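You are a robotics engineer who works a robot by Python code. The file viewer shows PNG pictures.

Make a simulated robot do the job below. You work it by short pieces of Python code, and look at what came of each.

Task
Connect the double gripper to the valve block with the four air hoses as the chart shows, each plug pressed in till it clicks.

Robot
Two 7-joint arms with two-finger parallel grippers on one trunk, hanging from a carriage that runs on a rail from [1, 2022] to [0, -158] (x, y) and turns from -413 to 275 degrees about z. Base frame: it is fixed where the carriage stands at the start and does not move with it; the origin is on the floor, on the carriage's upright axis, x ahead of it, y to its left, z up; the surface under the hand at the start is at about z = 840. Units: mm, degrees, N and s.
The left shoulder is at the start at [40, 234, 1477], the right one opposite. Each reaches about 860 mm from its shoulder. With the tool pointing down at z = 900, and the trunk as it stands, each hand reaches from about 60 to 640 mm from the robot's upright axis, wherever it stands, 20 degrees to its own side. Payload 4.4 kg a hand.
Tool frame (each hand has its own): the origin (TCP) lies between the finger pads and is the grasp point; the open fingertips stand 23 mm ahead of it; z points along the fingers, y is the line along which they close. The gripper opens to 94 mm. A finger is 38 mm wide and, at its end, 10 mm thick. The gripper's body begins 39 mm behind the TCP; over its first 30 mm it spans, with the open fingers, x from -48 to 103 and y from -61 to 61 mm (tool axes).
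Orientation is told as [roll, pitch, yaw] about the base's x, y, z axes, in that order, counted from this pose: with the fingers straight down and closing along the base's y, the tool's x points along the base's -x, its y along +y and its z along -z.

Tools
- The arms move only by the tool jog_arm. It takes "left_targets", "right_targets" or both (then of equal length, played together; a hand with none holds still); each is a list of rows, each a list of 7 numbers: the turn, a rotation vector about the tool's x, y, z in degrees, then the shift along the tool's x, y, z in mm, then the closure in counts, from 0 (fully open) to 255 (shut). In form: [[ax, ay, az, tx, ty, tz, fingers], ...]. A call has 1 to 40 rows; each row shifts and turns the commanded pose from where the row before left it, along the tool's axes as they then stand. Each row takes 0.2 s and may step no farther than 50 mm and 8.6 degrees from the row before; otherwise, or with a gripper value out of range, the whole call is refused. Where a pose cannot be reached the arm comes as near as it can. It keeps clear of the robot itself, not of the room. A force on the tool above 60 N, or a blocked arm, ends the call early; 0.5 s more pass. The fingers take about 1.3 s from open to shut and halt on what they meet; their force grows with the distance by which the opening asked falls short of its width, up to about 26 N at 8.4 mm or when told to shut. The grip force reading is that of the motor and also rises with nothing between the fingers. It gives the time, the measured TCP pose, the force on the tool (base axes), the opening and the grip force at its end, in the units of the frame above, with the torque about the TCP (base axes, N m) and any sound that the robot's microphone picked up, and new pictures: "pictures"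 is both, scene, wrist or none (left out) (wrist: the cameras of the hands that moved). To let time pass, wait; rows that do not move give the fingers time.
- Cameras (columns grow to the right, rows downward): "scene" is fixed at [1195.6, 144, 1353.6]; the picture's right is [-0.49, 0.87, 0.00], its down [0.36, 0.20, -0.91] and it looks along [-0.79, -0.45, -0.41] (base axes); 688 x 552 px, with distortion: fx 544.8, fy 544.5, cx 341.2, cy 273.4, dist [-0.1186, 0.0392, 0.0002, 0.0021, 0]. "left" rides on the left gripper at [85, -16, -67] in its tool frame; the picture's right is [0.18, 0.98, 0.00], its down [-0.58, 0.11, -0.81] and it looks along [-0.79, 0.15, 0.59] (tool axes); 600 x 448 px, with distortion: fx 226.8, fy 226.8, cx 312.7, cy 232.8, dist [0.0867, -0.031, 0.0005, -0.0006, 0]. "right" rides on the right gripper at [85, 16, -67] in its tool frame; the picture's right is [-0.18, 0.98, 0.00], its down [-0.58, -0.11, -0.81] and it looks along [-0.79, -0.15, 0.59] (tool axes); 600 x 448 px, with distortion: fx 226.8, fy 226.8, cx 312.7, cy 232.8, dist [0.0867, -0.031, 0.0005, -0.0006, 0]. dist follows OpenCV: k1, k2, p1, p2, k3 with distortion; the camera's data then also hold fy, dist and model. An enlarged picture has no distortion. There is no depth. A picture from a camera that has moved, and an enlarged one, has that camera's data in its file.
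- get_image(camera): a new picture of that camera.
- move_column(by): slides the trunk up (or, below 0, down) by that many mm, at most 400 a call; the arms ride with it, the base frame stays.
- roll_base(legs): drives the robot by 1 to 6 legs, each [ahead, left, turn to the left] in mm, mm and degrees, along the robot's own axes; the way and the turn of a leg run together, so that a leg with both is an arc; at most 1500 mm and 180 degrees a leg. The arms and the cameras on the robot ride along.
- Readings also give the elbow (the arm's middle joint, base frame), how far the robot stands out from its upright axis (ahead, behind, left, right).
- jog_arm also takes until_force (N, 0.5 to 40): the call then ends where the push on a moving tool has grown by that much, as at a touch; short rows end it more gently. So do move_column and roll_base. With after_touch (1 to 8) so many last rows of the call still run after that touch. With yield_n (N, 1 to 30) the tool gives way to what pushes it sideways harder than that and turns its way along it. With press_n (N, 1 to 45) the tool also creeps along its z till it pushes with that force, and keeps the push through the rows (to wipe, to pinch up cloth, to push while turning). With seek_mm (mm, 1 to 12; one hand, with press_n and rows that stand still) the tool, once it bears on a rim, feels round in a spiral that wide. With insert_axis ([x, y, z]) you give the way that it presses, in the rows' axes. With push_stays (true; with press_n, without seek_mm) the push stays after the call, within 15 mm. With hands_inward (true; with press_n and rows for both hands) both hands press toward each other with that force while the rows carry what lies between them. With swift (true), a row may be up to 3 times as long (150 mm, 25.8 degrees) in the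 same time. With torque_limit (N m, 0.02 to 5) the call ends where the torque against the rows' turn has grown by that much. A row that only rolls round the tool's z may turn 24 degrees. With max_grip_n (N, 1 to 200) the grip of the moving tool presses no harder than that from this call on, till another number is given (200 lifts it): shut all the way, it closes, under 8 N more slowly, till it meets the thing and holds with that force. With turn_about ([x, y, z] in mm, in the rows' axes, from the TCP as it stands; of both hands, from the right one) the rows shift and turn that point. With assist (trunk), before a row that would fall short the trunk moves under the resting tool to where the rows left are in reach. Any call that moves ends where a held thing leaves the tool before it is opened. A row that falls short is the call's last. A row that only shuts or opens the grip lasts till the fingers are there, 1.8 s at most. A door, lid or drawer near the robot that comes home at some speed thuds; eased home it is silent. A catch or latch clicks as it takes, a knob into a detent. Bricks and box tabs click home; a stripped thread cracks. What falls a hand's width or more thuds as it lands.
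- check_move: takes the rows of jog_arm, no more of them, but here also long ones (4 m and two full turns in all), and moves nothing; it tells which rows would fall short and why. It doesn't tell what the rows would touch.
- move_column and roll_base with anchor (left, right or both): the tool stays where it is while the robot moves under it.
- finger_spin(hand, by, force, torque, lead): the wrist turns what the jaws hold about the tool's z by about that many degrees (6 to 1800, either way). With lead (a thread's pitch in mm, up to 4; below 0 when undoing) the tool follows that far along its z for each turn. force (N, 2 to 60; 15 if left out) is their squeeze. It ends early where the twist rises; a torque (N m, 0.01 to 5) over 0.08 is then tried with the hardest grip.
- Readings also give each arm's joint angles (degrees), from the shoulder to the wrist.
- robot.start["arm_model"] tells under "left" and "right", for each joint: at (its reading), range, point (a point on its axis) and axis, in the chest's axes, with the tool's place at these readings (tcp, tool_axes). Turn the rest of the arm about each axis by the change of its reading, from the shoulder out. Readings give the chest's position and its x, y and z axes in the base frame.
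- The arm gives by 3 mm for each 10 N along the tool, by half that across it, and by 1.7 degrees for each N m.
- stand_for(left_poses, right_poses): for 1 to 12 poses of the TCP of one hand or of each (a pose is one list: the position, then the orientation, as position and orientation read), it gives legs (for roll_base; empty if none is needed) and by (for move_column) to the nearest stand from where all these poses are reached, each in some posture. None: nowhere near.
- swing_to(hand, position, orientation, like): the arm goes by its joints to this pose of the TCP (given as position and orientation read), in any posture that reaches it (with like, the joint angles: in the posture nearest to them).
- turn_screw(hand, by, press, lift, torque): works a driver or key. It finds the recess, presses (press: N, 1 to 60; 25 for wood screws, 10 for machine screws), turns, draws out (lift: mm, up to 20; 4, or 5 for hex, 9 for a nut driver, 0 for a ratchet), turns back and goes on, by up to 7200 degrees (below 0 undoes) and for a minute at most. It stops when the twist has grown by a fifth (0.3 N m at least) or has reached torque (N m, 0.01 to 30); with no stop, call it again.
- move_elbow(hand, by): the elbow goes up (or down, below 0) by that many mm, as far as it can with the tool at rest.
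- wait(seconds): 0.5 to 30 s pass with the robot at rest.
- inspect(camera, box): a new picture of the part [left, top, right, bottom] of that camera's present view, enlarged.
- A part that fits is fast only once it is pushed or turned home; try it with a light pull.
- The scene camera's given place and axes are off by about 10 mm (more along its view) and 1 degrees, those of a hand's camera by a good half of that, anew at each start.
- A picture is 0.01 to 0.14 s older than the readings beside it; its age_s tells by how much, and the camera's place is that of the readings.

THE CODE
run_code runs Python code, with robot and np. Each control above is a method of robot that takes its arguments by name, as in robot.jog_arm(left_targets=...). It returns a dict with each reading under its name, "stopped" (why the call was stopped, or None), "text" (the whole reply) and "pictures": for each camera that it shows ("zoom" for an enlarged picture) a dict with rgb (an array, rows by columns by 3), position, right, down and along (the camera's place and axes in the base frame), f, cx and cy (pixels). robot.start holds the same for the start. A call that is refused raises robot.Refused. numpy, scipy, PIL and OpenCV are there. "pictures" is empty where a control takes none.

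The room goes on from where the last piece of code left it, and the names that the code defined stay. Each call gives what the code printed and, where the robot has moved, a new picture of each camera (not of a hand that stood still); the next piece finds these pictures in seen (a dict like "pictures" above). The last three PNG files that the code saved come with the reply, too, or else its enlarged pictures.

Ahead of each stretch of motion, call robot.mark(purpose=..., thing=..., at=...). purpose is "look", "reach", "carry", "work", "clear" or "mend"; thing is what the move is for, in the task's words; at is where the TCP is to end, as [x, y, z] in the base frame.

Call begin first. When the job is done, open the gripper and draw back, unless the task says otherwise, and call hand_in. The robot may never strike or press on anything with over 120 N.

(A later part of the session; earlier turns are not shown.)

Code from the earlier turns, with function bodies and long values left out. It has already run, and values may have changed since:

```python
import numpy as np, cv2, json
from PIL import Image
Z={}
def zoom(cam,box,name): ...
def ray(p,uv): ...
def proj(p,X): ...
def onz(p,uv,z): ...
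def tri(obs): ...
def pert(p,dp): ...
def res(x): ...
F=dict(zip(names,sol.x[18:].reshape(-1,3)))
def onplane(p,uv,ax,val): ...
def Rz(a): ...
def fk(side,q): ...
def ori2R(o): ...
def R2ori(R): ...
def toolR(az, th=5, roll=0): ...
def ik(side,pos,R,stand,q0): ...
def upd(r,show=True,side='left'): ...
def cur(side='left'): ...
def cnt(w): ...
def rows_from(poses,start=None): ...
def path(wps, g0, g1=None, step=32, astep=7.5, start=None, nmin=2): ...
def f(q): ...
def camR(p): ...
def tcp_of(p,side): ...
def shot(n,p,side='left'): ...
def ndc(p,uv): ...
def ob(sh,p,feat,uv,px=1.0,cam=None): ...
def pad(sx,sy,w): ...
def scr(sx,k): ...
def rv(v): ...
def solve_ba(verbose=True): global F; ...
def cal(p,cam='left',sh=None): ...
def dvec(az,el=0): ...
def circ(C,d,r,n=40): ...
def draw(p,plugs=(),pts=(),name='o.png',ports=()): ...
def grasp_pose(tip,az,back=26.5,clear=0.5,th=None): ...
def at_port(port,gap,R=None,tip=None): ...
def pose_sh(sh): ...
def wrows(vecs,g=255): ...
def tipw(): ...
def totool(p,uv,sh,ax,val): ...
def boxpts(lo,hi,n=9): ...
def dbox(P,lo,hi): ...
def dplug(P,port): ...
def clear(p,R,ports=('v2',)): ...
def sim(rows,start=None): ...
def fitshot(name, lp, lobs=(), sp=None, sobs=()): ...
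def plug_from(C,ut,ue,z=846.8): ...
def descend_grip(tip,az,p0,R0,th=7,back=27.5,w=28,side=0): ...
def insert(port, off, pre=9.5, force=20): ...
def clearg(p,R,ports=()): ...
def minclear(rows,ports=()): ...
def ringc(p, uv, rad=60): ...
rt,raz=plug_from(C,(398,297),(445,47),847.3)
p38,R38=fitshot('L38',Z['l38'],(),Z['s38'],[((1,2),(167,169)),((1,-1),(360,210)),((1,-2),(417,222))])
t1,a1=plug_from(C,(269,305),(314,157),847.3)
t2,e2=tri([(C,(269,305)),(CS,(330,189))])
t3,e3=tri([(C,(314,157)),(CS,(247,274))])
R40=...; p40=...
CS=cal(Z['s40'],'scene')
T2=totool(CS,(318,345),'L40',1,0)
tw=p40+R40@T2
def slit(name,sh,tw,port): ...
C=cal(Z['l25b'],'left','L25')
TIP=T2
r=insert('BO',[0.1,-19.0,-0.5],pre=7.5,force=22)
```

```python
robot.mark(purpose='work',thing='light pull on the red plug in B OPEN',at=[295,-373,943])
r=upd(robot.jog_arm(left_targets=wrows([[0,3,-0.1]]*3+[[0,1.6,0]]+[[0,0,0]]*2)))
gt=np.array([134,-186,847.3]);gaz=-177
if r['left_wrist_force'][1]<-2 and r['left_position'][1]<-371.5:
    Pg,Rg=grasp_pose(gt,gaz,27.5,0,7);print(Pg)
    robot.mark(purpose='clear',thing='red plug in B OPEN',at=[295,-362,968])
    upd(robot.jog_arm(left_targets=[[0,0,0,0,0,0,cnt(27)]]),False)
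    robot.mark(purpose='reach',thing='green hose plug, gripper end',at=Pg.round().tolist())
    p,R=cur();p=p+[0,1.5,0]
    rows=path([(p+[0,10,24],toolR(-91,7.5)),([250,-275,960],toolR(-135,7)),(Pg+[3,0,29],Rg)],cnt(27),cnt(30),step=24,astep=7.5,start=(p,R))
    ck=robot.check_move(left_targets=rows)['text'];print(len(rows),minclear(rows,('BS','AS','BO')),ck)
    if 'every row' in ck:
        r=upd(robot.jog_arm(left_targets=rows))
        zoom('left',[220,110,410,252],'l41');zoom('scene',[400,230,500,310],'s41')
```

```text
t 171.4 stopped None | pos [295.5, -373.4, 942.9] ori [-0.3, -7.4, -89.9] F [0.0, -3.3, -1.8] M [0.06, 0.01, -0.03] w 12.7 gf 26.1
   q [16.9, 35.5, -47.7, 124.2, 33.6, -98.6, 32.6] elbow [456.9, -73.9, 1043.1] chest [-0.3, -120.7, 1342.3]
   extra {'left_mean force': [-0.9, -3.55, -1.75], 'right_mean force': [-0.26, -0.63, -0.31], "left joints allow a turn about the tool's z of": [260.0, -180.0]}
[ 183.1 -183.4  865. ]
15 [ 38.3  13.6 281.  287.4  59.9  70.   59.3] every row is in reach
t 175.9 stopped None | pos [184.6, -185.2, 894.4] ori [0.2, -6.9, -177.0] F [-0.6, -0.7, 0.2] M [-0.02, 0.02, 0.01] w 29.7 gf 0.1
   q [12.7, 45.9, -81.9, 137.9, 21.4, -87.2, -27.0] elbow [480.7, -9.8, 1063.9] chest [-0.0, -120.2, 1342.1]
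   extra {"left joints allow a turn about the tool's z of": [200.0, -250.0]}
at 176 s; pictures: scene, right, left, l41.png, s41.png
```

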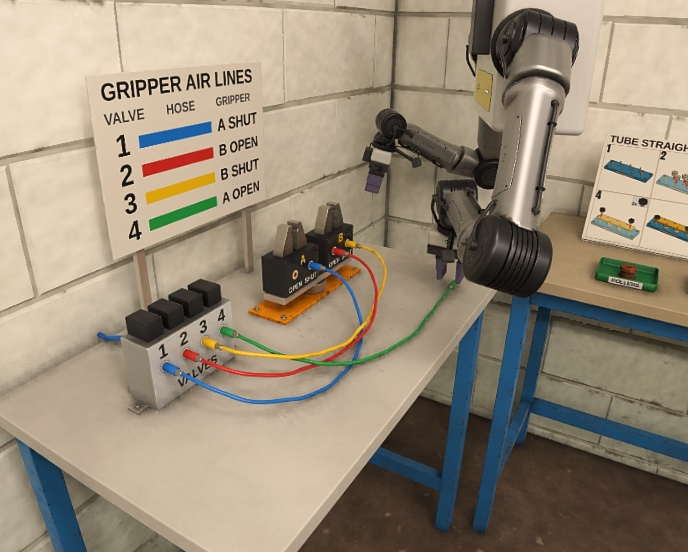

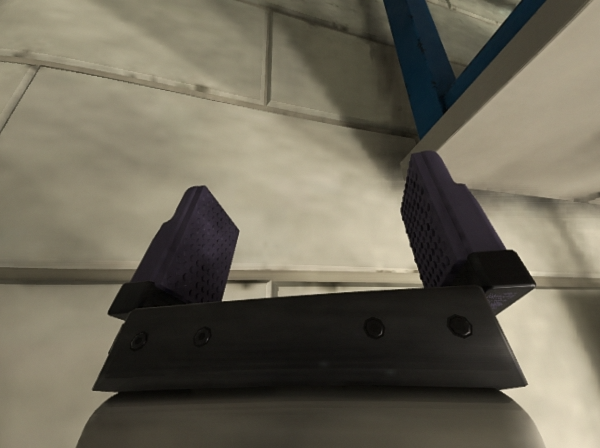

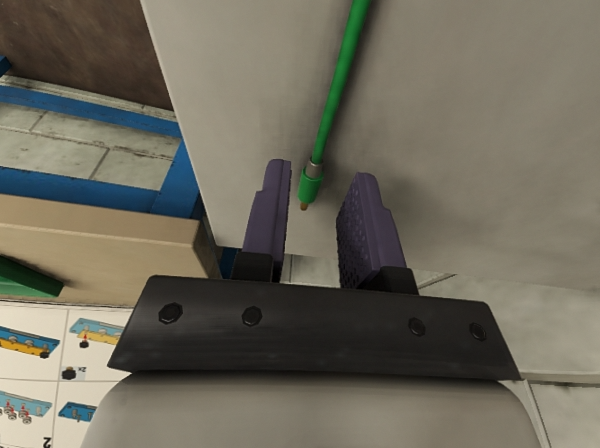

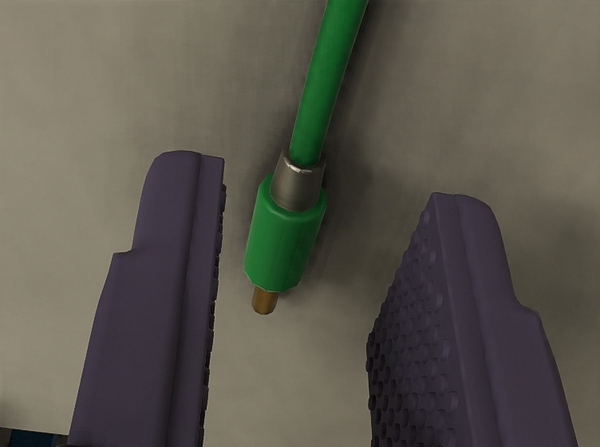

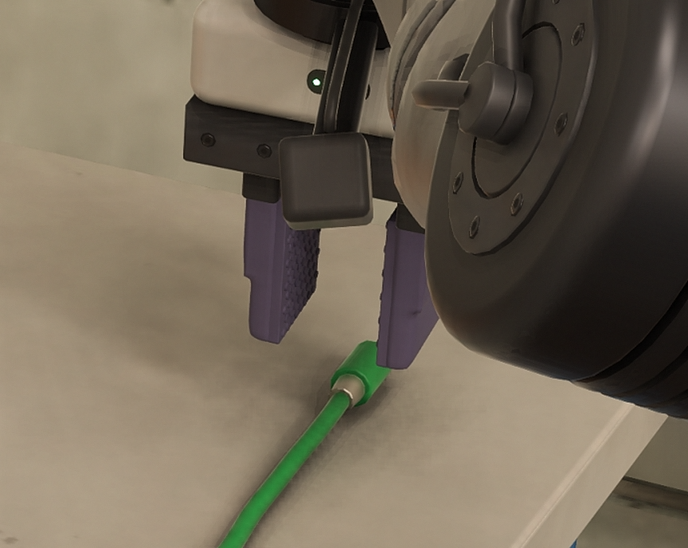

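```python
p41,R41=fitshot('L41',Z['l41'],(),Z['s41'],[((1,2),(208,140)),((1,1),(264,150))])
C=cal(Z['l41'],'left','L41')
t1,a1=plug_from(C,(263,304),(305,160),847.4)
assert np.linalg.norm((t1-gt)[:2])<7
r=descend_grip(t1,a1,p41,R41,th=7,back=26.5,w=28)
zoom('left',[240,130,390,242],'l42')
if 11<r['left_width']<14.5:
    TIP=np.array([-46.3,0,24.0]);RI=toolR(-90,7.5);Pp=at_port('AO',20);p,R=cur()
    rows=path([(p+[6,-4,40],toolR(-173,7)),([300,-245,955],toolR(-143,7.3)),([418,-308,962],toolR(-104,7.5)),(Pp,RI)],255,step=24,astep=7)
    ck=robot.check_move(left_targets=rows)['text'];print(Pp,minclear(rows,('AS','BO')),min((x[0]+x[1]@TIP)[1] for x in sim(rows)),ck)
    if 'every row' in ck:
        robot.mark(purpose='carry',thing='green hose plug to gripper A OPEN',at=Pp.round().tolist())
        r=upd(robot.jog_arm(left_targets=rows))
        zoom('left',[60,150,400,310],'l43');zoom('scene',[266,238,346,302],'s43');zoom('left',[280,205,350,275],'l43c')
```

```text
L41 corr [0.41, 0.4, -1.33, 0.02, 0.04, 0.02] res [-0.1 -0.9 -0.  -0.3]
tip [ 131.  -186.2  847.4] az -177.9 len 48.0
t 178.7 stopped stopped in row 11 (left hand): the force on the tool changed by as much as was asked; the commanded pose now lies on the row's line, as far along as the tool got | pos [180.1, -185.5, 864.7] ori [0.1, -6.8, -177.7] F [-0.3, -0.1, 0.1] M [0.01, 0.02, 0.01] w 27.9 gf 0.1
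   q [11.8, 44.6, -82.9, 132.5, 20.0, -83.2, -28.5] elbow [471.7, -9.6, 1062.2] chest [-0.1, -120.2, 1342.1]
   extra {"left joints allow a turn about the tool's z of": [190.0, -250.0], 'stopped in row 11 (left hand)': "the force on the tool changed by as much as was asked; the commanded pose now lies on the row's line, as far along as the tool got"}
   aim [ 179.1 -184.5  865. ]
t 179.8 stopped None | pos [180.1, -185.5, 864.7] ori [0.1, -6.8, -177.7] F [0.1, -1.0, -0.1] M [0.0, -0.06, 0.02] w 12.8 gf 25.8
   q [11.8, 44.6, -82.9, 132.5, 20.0, -83.2, -28.5] elbow [471.7, -9.6, 1062.2] chest [-0.0, -120.2, 1342.1]
   extra {'left_mean force': [0.03, -0.03, -0.04], 'right_mean force': [-0.12, 0.12, -0.04], "left joints allow a turn about the tool's z of": [190.0, -250.0]}
[ 438.  -339.3  942.8] [ 42.   42.9 148.7 156.9  55.5  88.2] -388.34099632382697 every row is in reach
t 183.6 stopped None | pos [438.5, -339.3, 941.7] ori [0.0, -7.5, -89.9] F [0.6, 0.3, 0.0] M [-0.01, 0.02, -0.01] w 12.8 gf 26.4
   q [19.1, 57.4, -45.9, 118.9, 49.3, -79.9, 23.5] elbow [543.2, -11.7, 1142.3] chest [-0.0, -120.3, 1342.1]
   extra {"left joints allow a turn about the tool's z of": [210.0, -220.0]}
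at 184 s; pictures: scene, left, l43.png, s43.png, l43c.png
```

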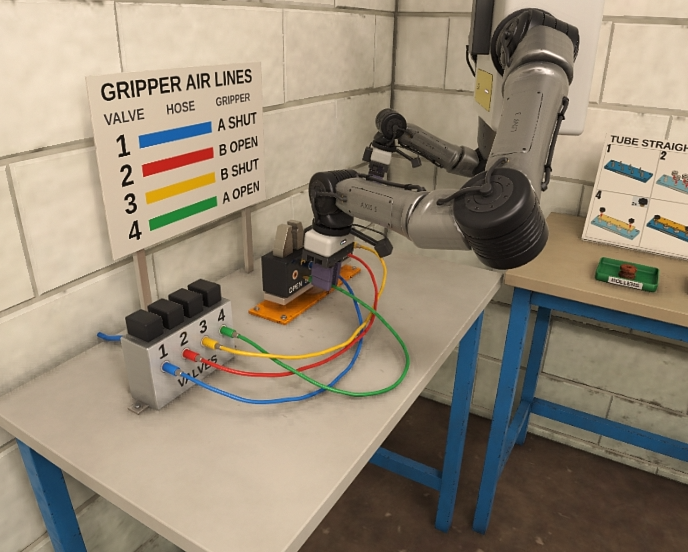

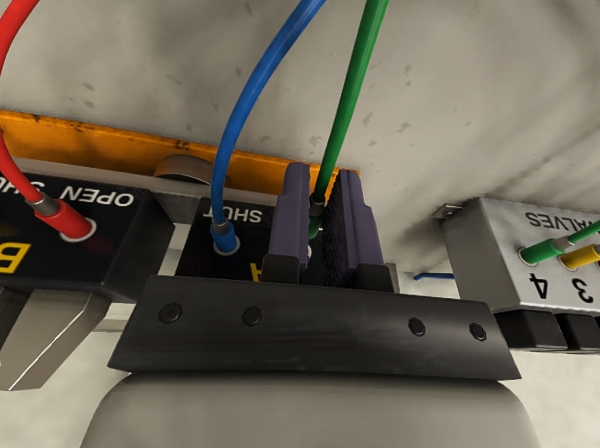

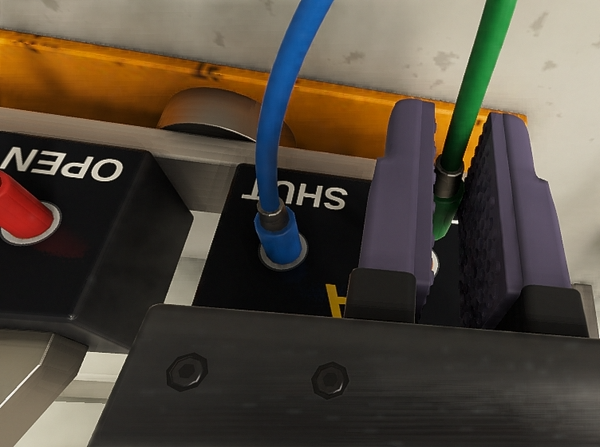

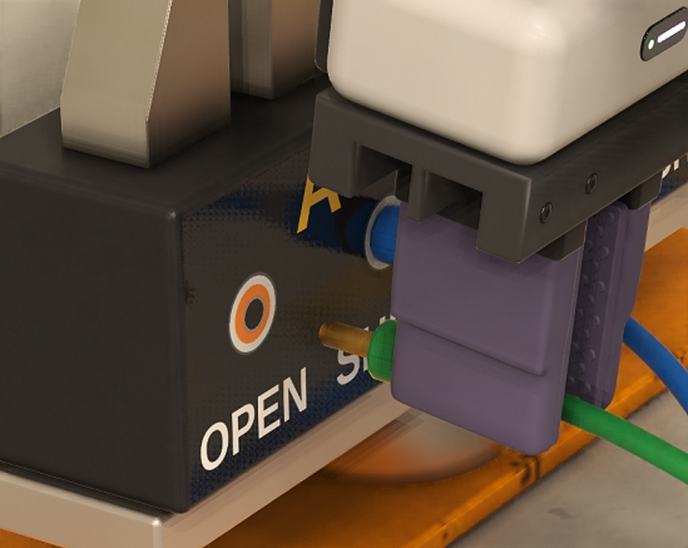

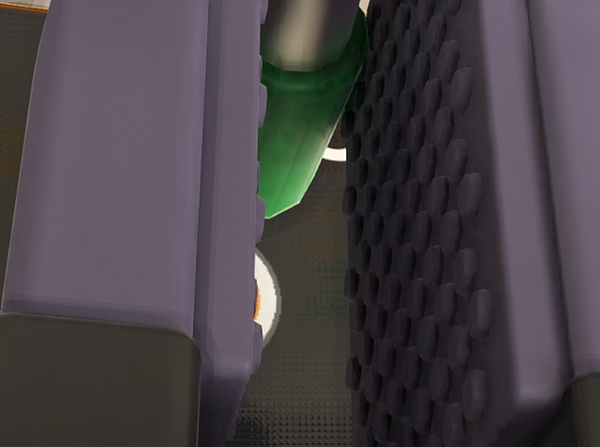

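```python
p43,R43=fitshot('L43',Z['l43'],[(Z['l43'],'AS',(283,250)),(Z['l43'],'BO',(30,224))],Z['s43'],[((1,2),(546,213)),((1,1),(591,184))])
CS=cal(Z['s43'],'scene');T2=totool(CS,(327,334),'L43',1,0);print(TIP,T2)
tw=p43+R43@T2;print(tw,F['AO']-tw,ringc(Z['s43'],(253,313),10),proj(CS,F['AO']))
draw(CS,[(tw,dvec(-90,1))],ports=[F['AO']],name='o1.png');slit('l43c','L43',tw,'AO')
```

```text
L43 corr [0.85, 0.19, -1.63, 0.11, -0.09, -0.1] res [ 0.6 -0.3 -0.3 -0.6  0.3 -0.   0.5  0. ]
[-46.3   0.   24. ] [-45.5   0.   23.5]
[ 438.1 -388.5  924.6] [ -0.1 -19.9   0.5] (253.58892822265625, 313.78643798828125) [[253.6 312. ]]
at 184 s; pictures: o1.png, o2.png
```

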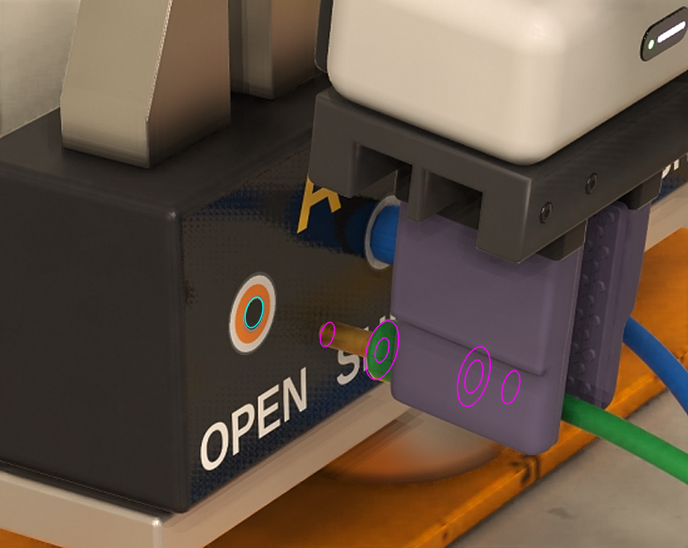

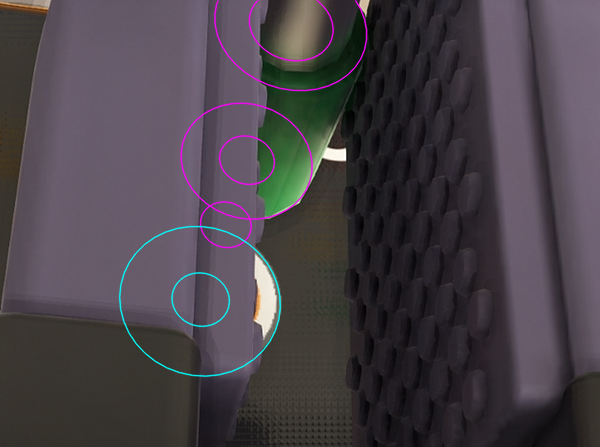

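```python
TIP=T2
robot.mark(purpose='work',thing='press green plug into gripper A OPEN',at=at_port('AO',-14.5).round().tolist())
r=insert('AO',[0.0,-19.9,0.3],pre=8,force=22)
zoom('left',[280,200,350,270],'l9');zoom('scene',[266,238,346,302],'s10')
```

```text
t 186.2 stopped stopped in row 10 (left hand): the force on the tool changed by as much as was asked; the commanded pose now lies on the row's line, as far along as the tool got | pos [437.7, -360.9, 941.7] ori [0.0, -7.5, -89.9] F [0.3, 1.3, -0.6] M [-0.01, 0.0, 0.03] w 12.8 gf 26.0
   q [21.8, 54.3, -46.4, 116.0, 49.4, -81.7, 22.4] elbow [540.0, -33.1, 1132.3] chest [0.1, -120.2, 1342.1]
   extra {"left joints allow a turn about the tool's z of": [210.0, -220.0], 'stopped in row 10 (left hand)': "the force on the tool changed by as much as was asked; the commanded pose now lies on the row's line, as far along as the tool got"}
   depth 1.7
at 186 s; pictures: scene, left, l9.png, s10.png
```

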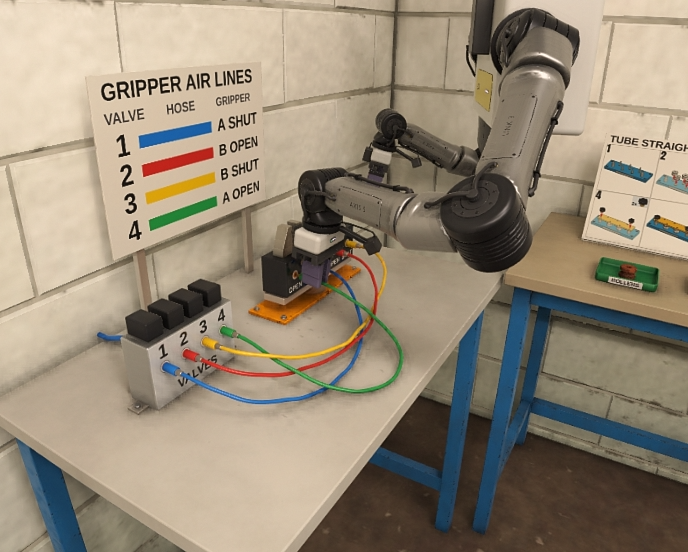

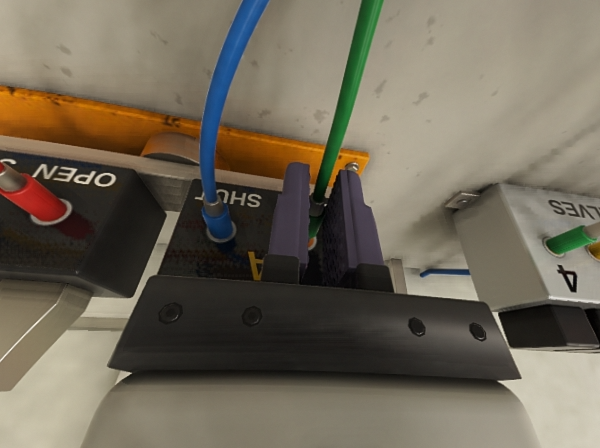

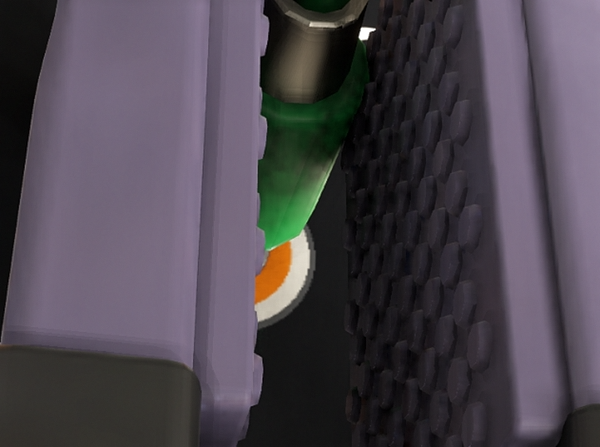

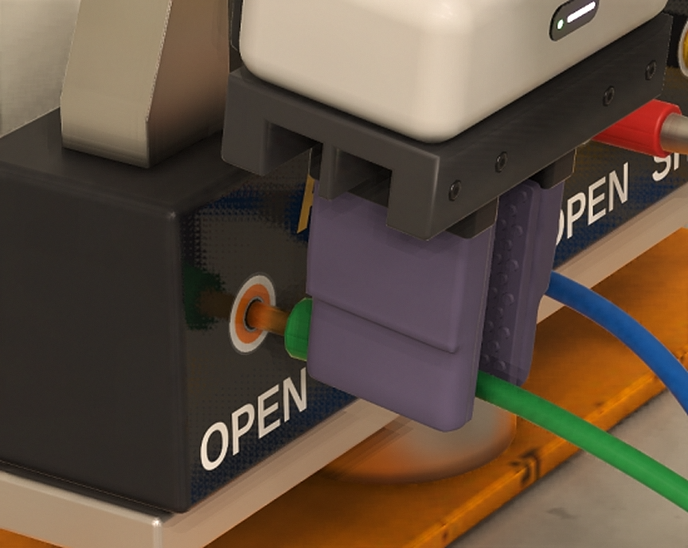

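```python
zoom('scene',[285,266,309,285],'s44');zoom('left',[60,150,400,310],'l44')
p44,R44=fitshot('L44',Z['l44'],[],Z['s10'],[((1,2),(455,190)),((1,1),(501,161)),((1,-1),(608,95)),((1,-2),(650,69))])
tw=p44+R44@TIP;print(tw-F['AO']);draw(cal(Z['s44'],'scene'),[(tw,dvec(-90,1))],ports=[F['AO']],name='o1.png')
```

```text
L44 corr [0.74, -0.49, -0.87, -0.0, 0.04, -0.01] res [ 0.1 -0.5  0.2 -0.2  0.1 -0.   0.1  0.1]
[ 1.3 -1.7  0.5]
at 186 s; pictures: s44.png, l44.png, o1.png
```

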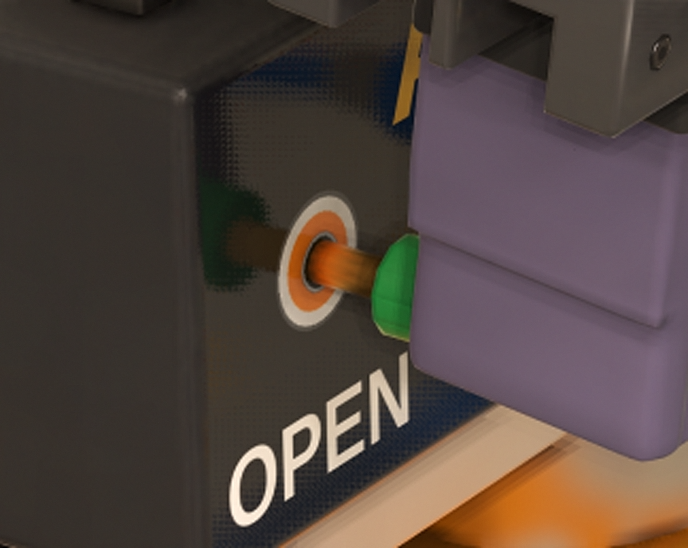

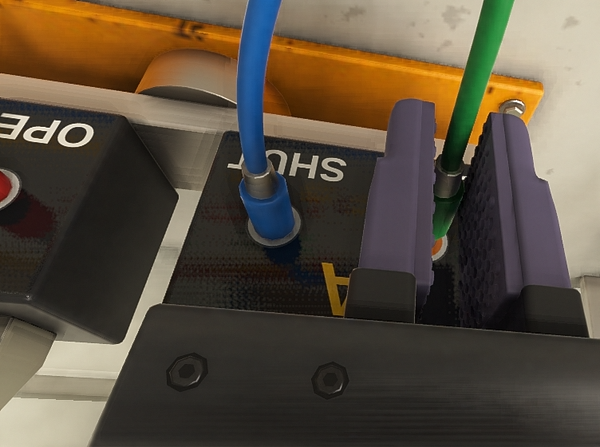

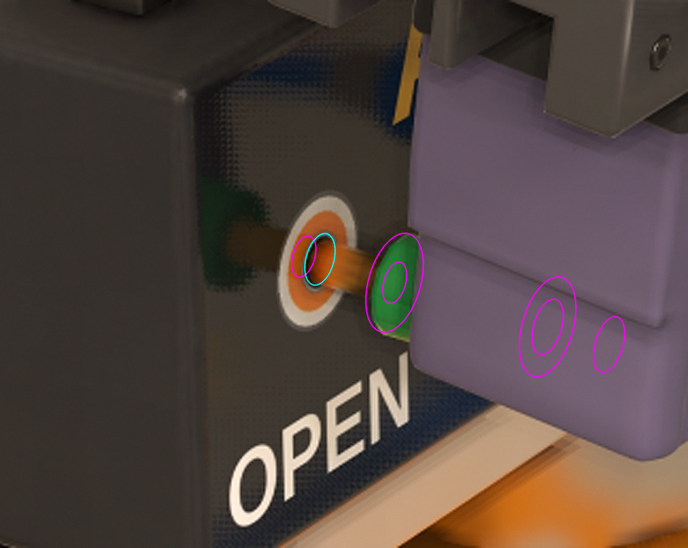

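```python
r=upd(robot.jog_arm(left_targets=wrows([[0,-1.1,0]]*19),until_force=22))
zoom('left',[280,200,350,270],'l9');zoom('scene',[266,238,346,302],'s10')
```

```text
t 190.2 stopped None | pos [438.9, -374.0, 943.6] ori [-0.1, -6.6, -90.0] F [1.1, 12.8, 1.9] M [0.22, -0.08, 0.05] w 12.8 gf 26.0
   q [24.1, 51.8, -46.9, 113.5, 49.7, -83.8, 21.6] elbow [532.8, -43.4, 1122.7] chest [0.0, -116.9, 1341.4]
   extra {"left joints allow a turn about the tool's z of": [210.0, -220.0], 'heard': 'snap'}
at 190 s; pictures: scene, left, l9.png, s10.png
```

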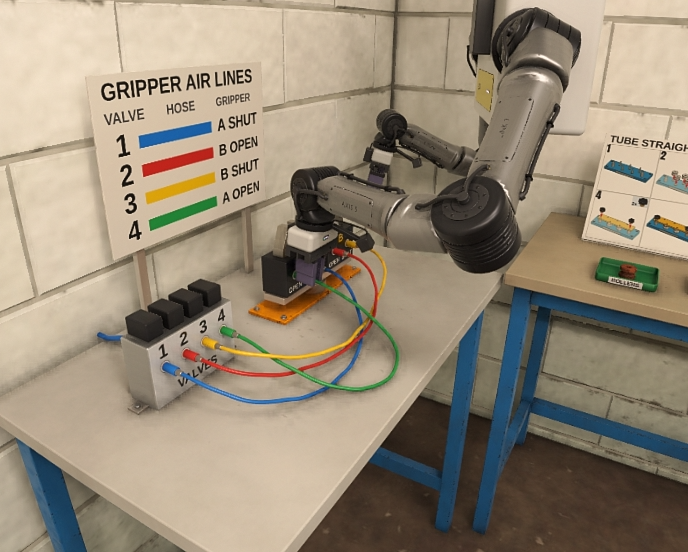

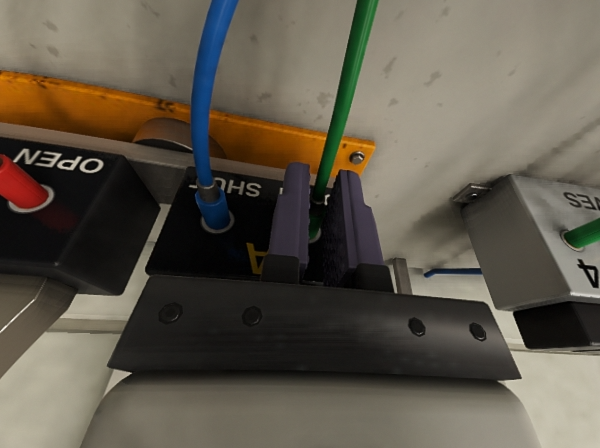

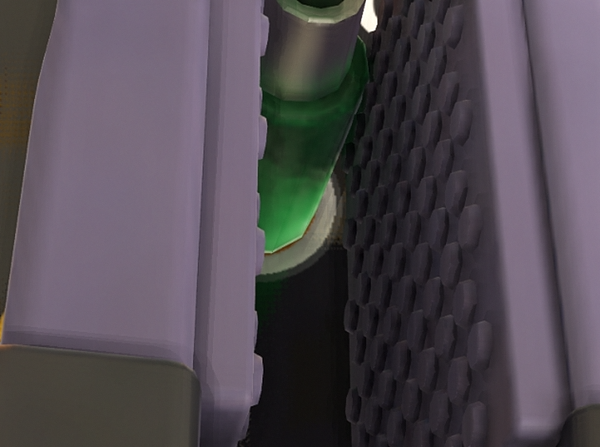

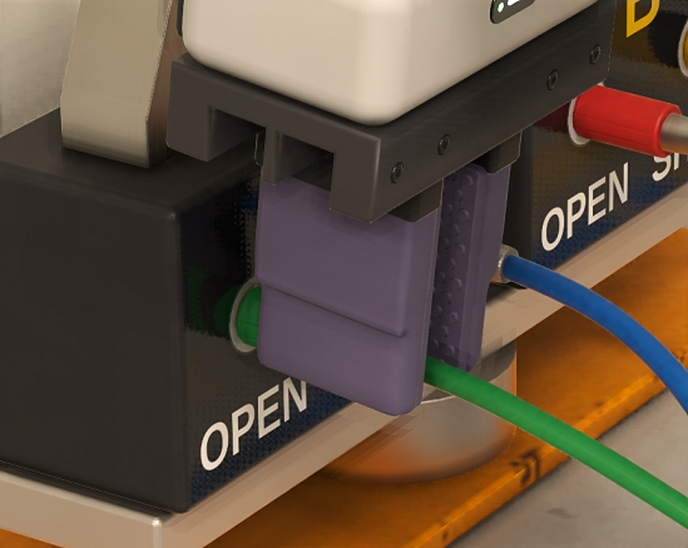

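```python
robot.mark(purpose='work',thing='light pull on the green plug in A OPEN',at=[438,-373,943])
r=upd(robot.jog_arm(left_targets=wrows([[0,3,-0.2]]*3+[[0,1.3,0]]+[[0,0,0]]*2)))
if r['left_wrist_force'][1]<-2 and r['left_position'][1]<-371.5:
    robot.mark(purpose='clear',thing='green plug in A OPEN; hand clear of the work',at=[490,-280,1090])
    upd(robot.jog_arm(left_targets=[[0,0,0,0,0,0,cnt(28)]]),False)
    p,R=cur();p=p+[0,1.5,0]
    rows=path([(p+[0,11,28],toolR(-90,7.5)),([490,-280,1090],toolR(-90,5))],cnt(28),step=24,start=(p,R))
    for i in range(3,len(rows)): rows[i][6]=round(max(0,cnt(28)*(1-(i-2)/4)),1)
    ck=robot.check_move(left_targets=rows)['text'];print(len(rows),minclear(rows,('AS','AO')),ck)
    if 'every row' in ck:
        r=upd(robot.jog_arm(left_targets=rows))
        zoom('scene',[145,305,255,393],'f1');zoom('scene',[270,220,375,304],'f2');zoom('scene',[80,50,430,420],'f3')
```

```text
t 191.4 stopped None | pos [438.9, -373.6, 943.1] ori [-0.1, -7.5, -89.8] F [2.5, -5.2, -2.1] M [0.08, -0.03, 0.07] w 12.8 gf 25.9
   q [23.2, 52.6, -46.6, 114.3, 49.2, -82.6, 21.9] elbow [536.7, -42.5, 1124.1] chest [-0.2, -122.0, 1342.7]
   extra {'left_mean force': [2.89, -4.5, -2.19], 'right_mean force': [0.19, 0.4, -0.01], "left joints allow a turn about the tool's z of": [210.0, -220.0]}
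10 [ 37.   11.  142.5 147.   59.1  58.7] every row is in reach
t 195.4 stopped None | pos [487.6, -280.4, 1090.5] ori [-0.1, -5.0, -89.8] F [0.3, -1.0, 0.3] M [0.02, -0.02, 0.0] w 93.8 gf 0.0
   q [21.8, 78.8, -33.7, 131.9, 72.7, -84.0, 22.3] elbow [581.2, 50.8, 1266.2] chest [-1.1, -119.6, 1341.7]
   extra {"left joints allow a turn about the tool's z of": [190.0, -150.0]}
at 195 s; pictures: scene, left, f1.png, f2.png, f3.png
```

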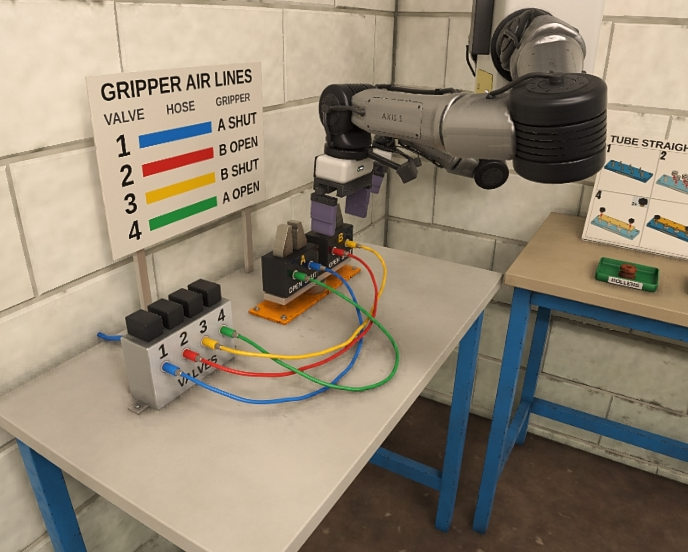

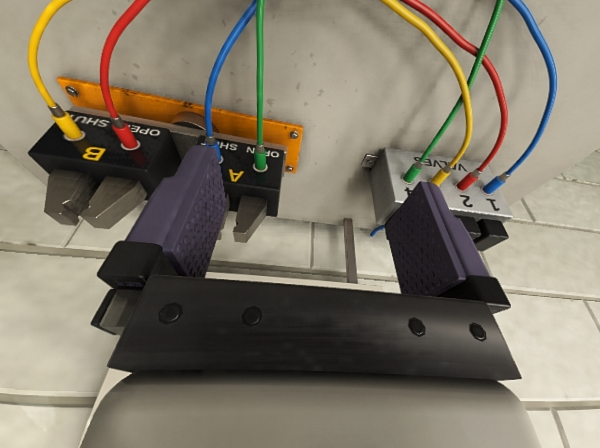

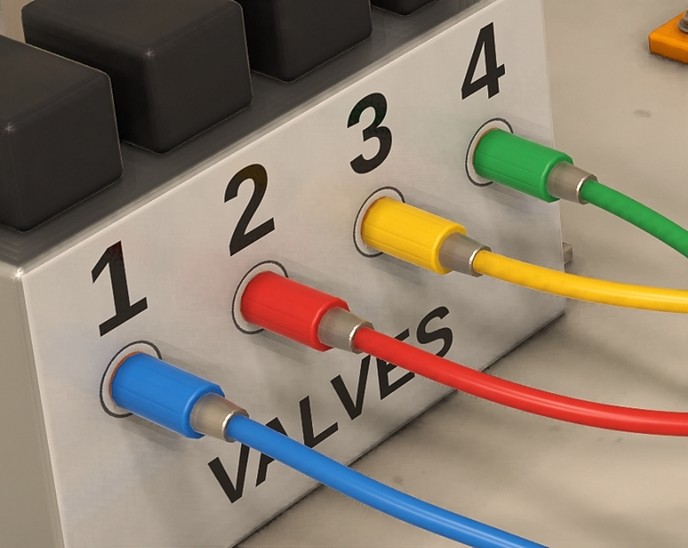

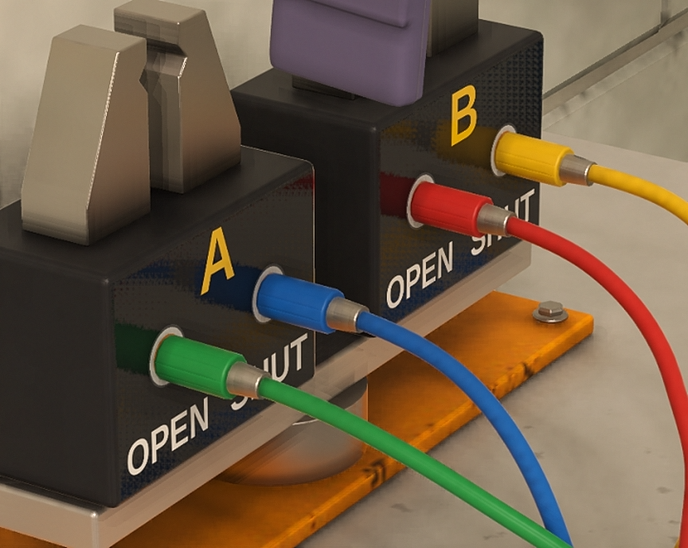

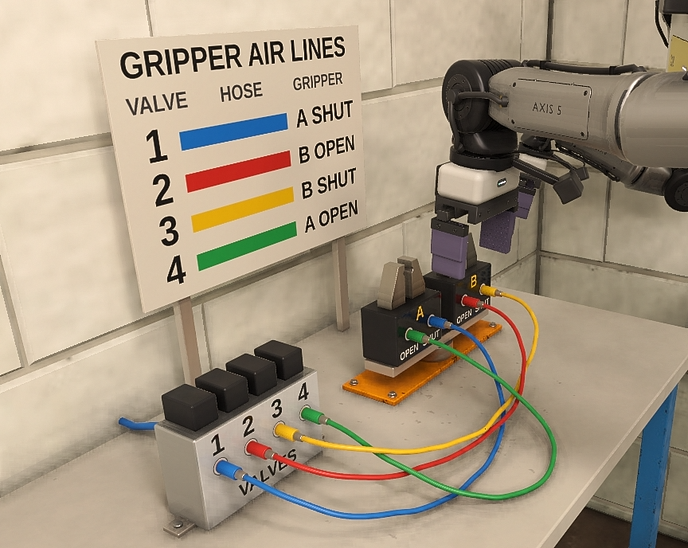

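```python
for nm,l in [('f1',{'v1':(235,426),'v2':(361,337),'v3':(480,262),'v4':(587,189)}),('f2',{'AO':(261,386),'AS':(362,320),'BO':(509,223),'BS':(592,173)})]:
    C=cal(Z[nm],'scene')
    print({k:(onplane(C,u,0,F[k][0])-F[k]).round(1).tolist() for k,u in l.items()})
    draw(C,[(F[k]+[0,-14.5,0],dvec(-90)) for k in l],name='o_'+nm+'.png')
```

```text
{'v1': [0.0, 34.2, -0.8], 'v2': [0.0, 33.7, -0.0], 'v3': [0.0, 34.1, -1.0], 'v4': [0.0, 33.5, -1.1]}
{'AO': [0.0, 32.7, -1.9], 'AS': [-0.0, 33.7, -0.7], 'BO': [0.0, 33.1, -0.4], 'BS': [-0.0, 34.2, -0.6]}
at 195 s; pictures: o_f1.png, o_f2.png
```

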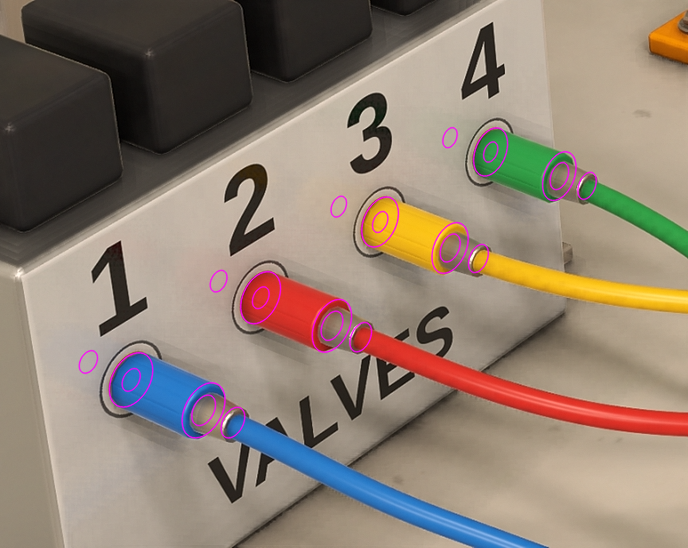

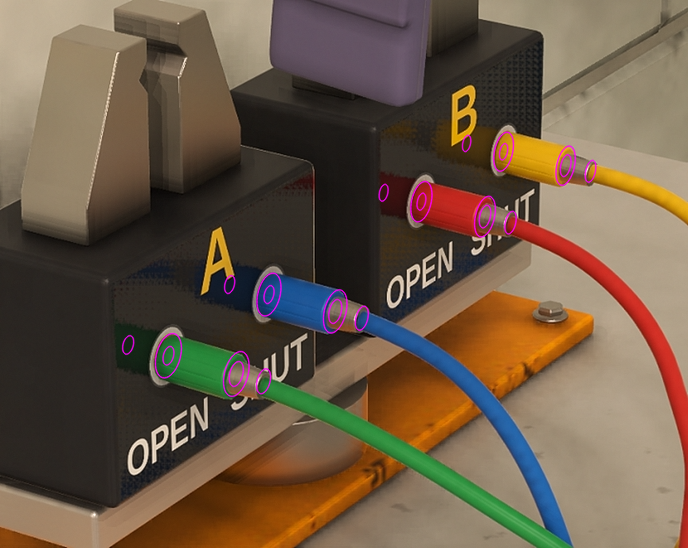

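Request:
hand_in()

```text
Handed in.
```

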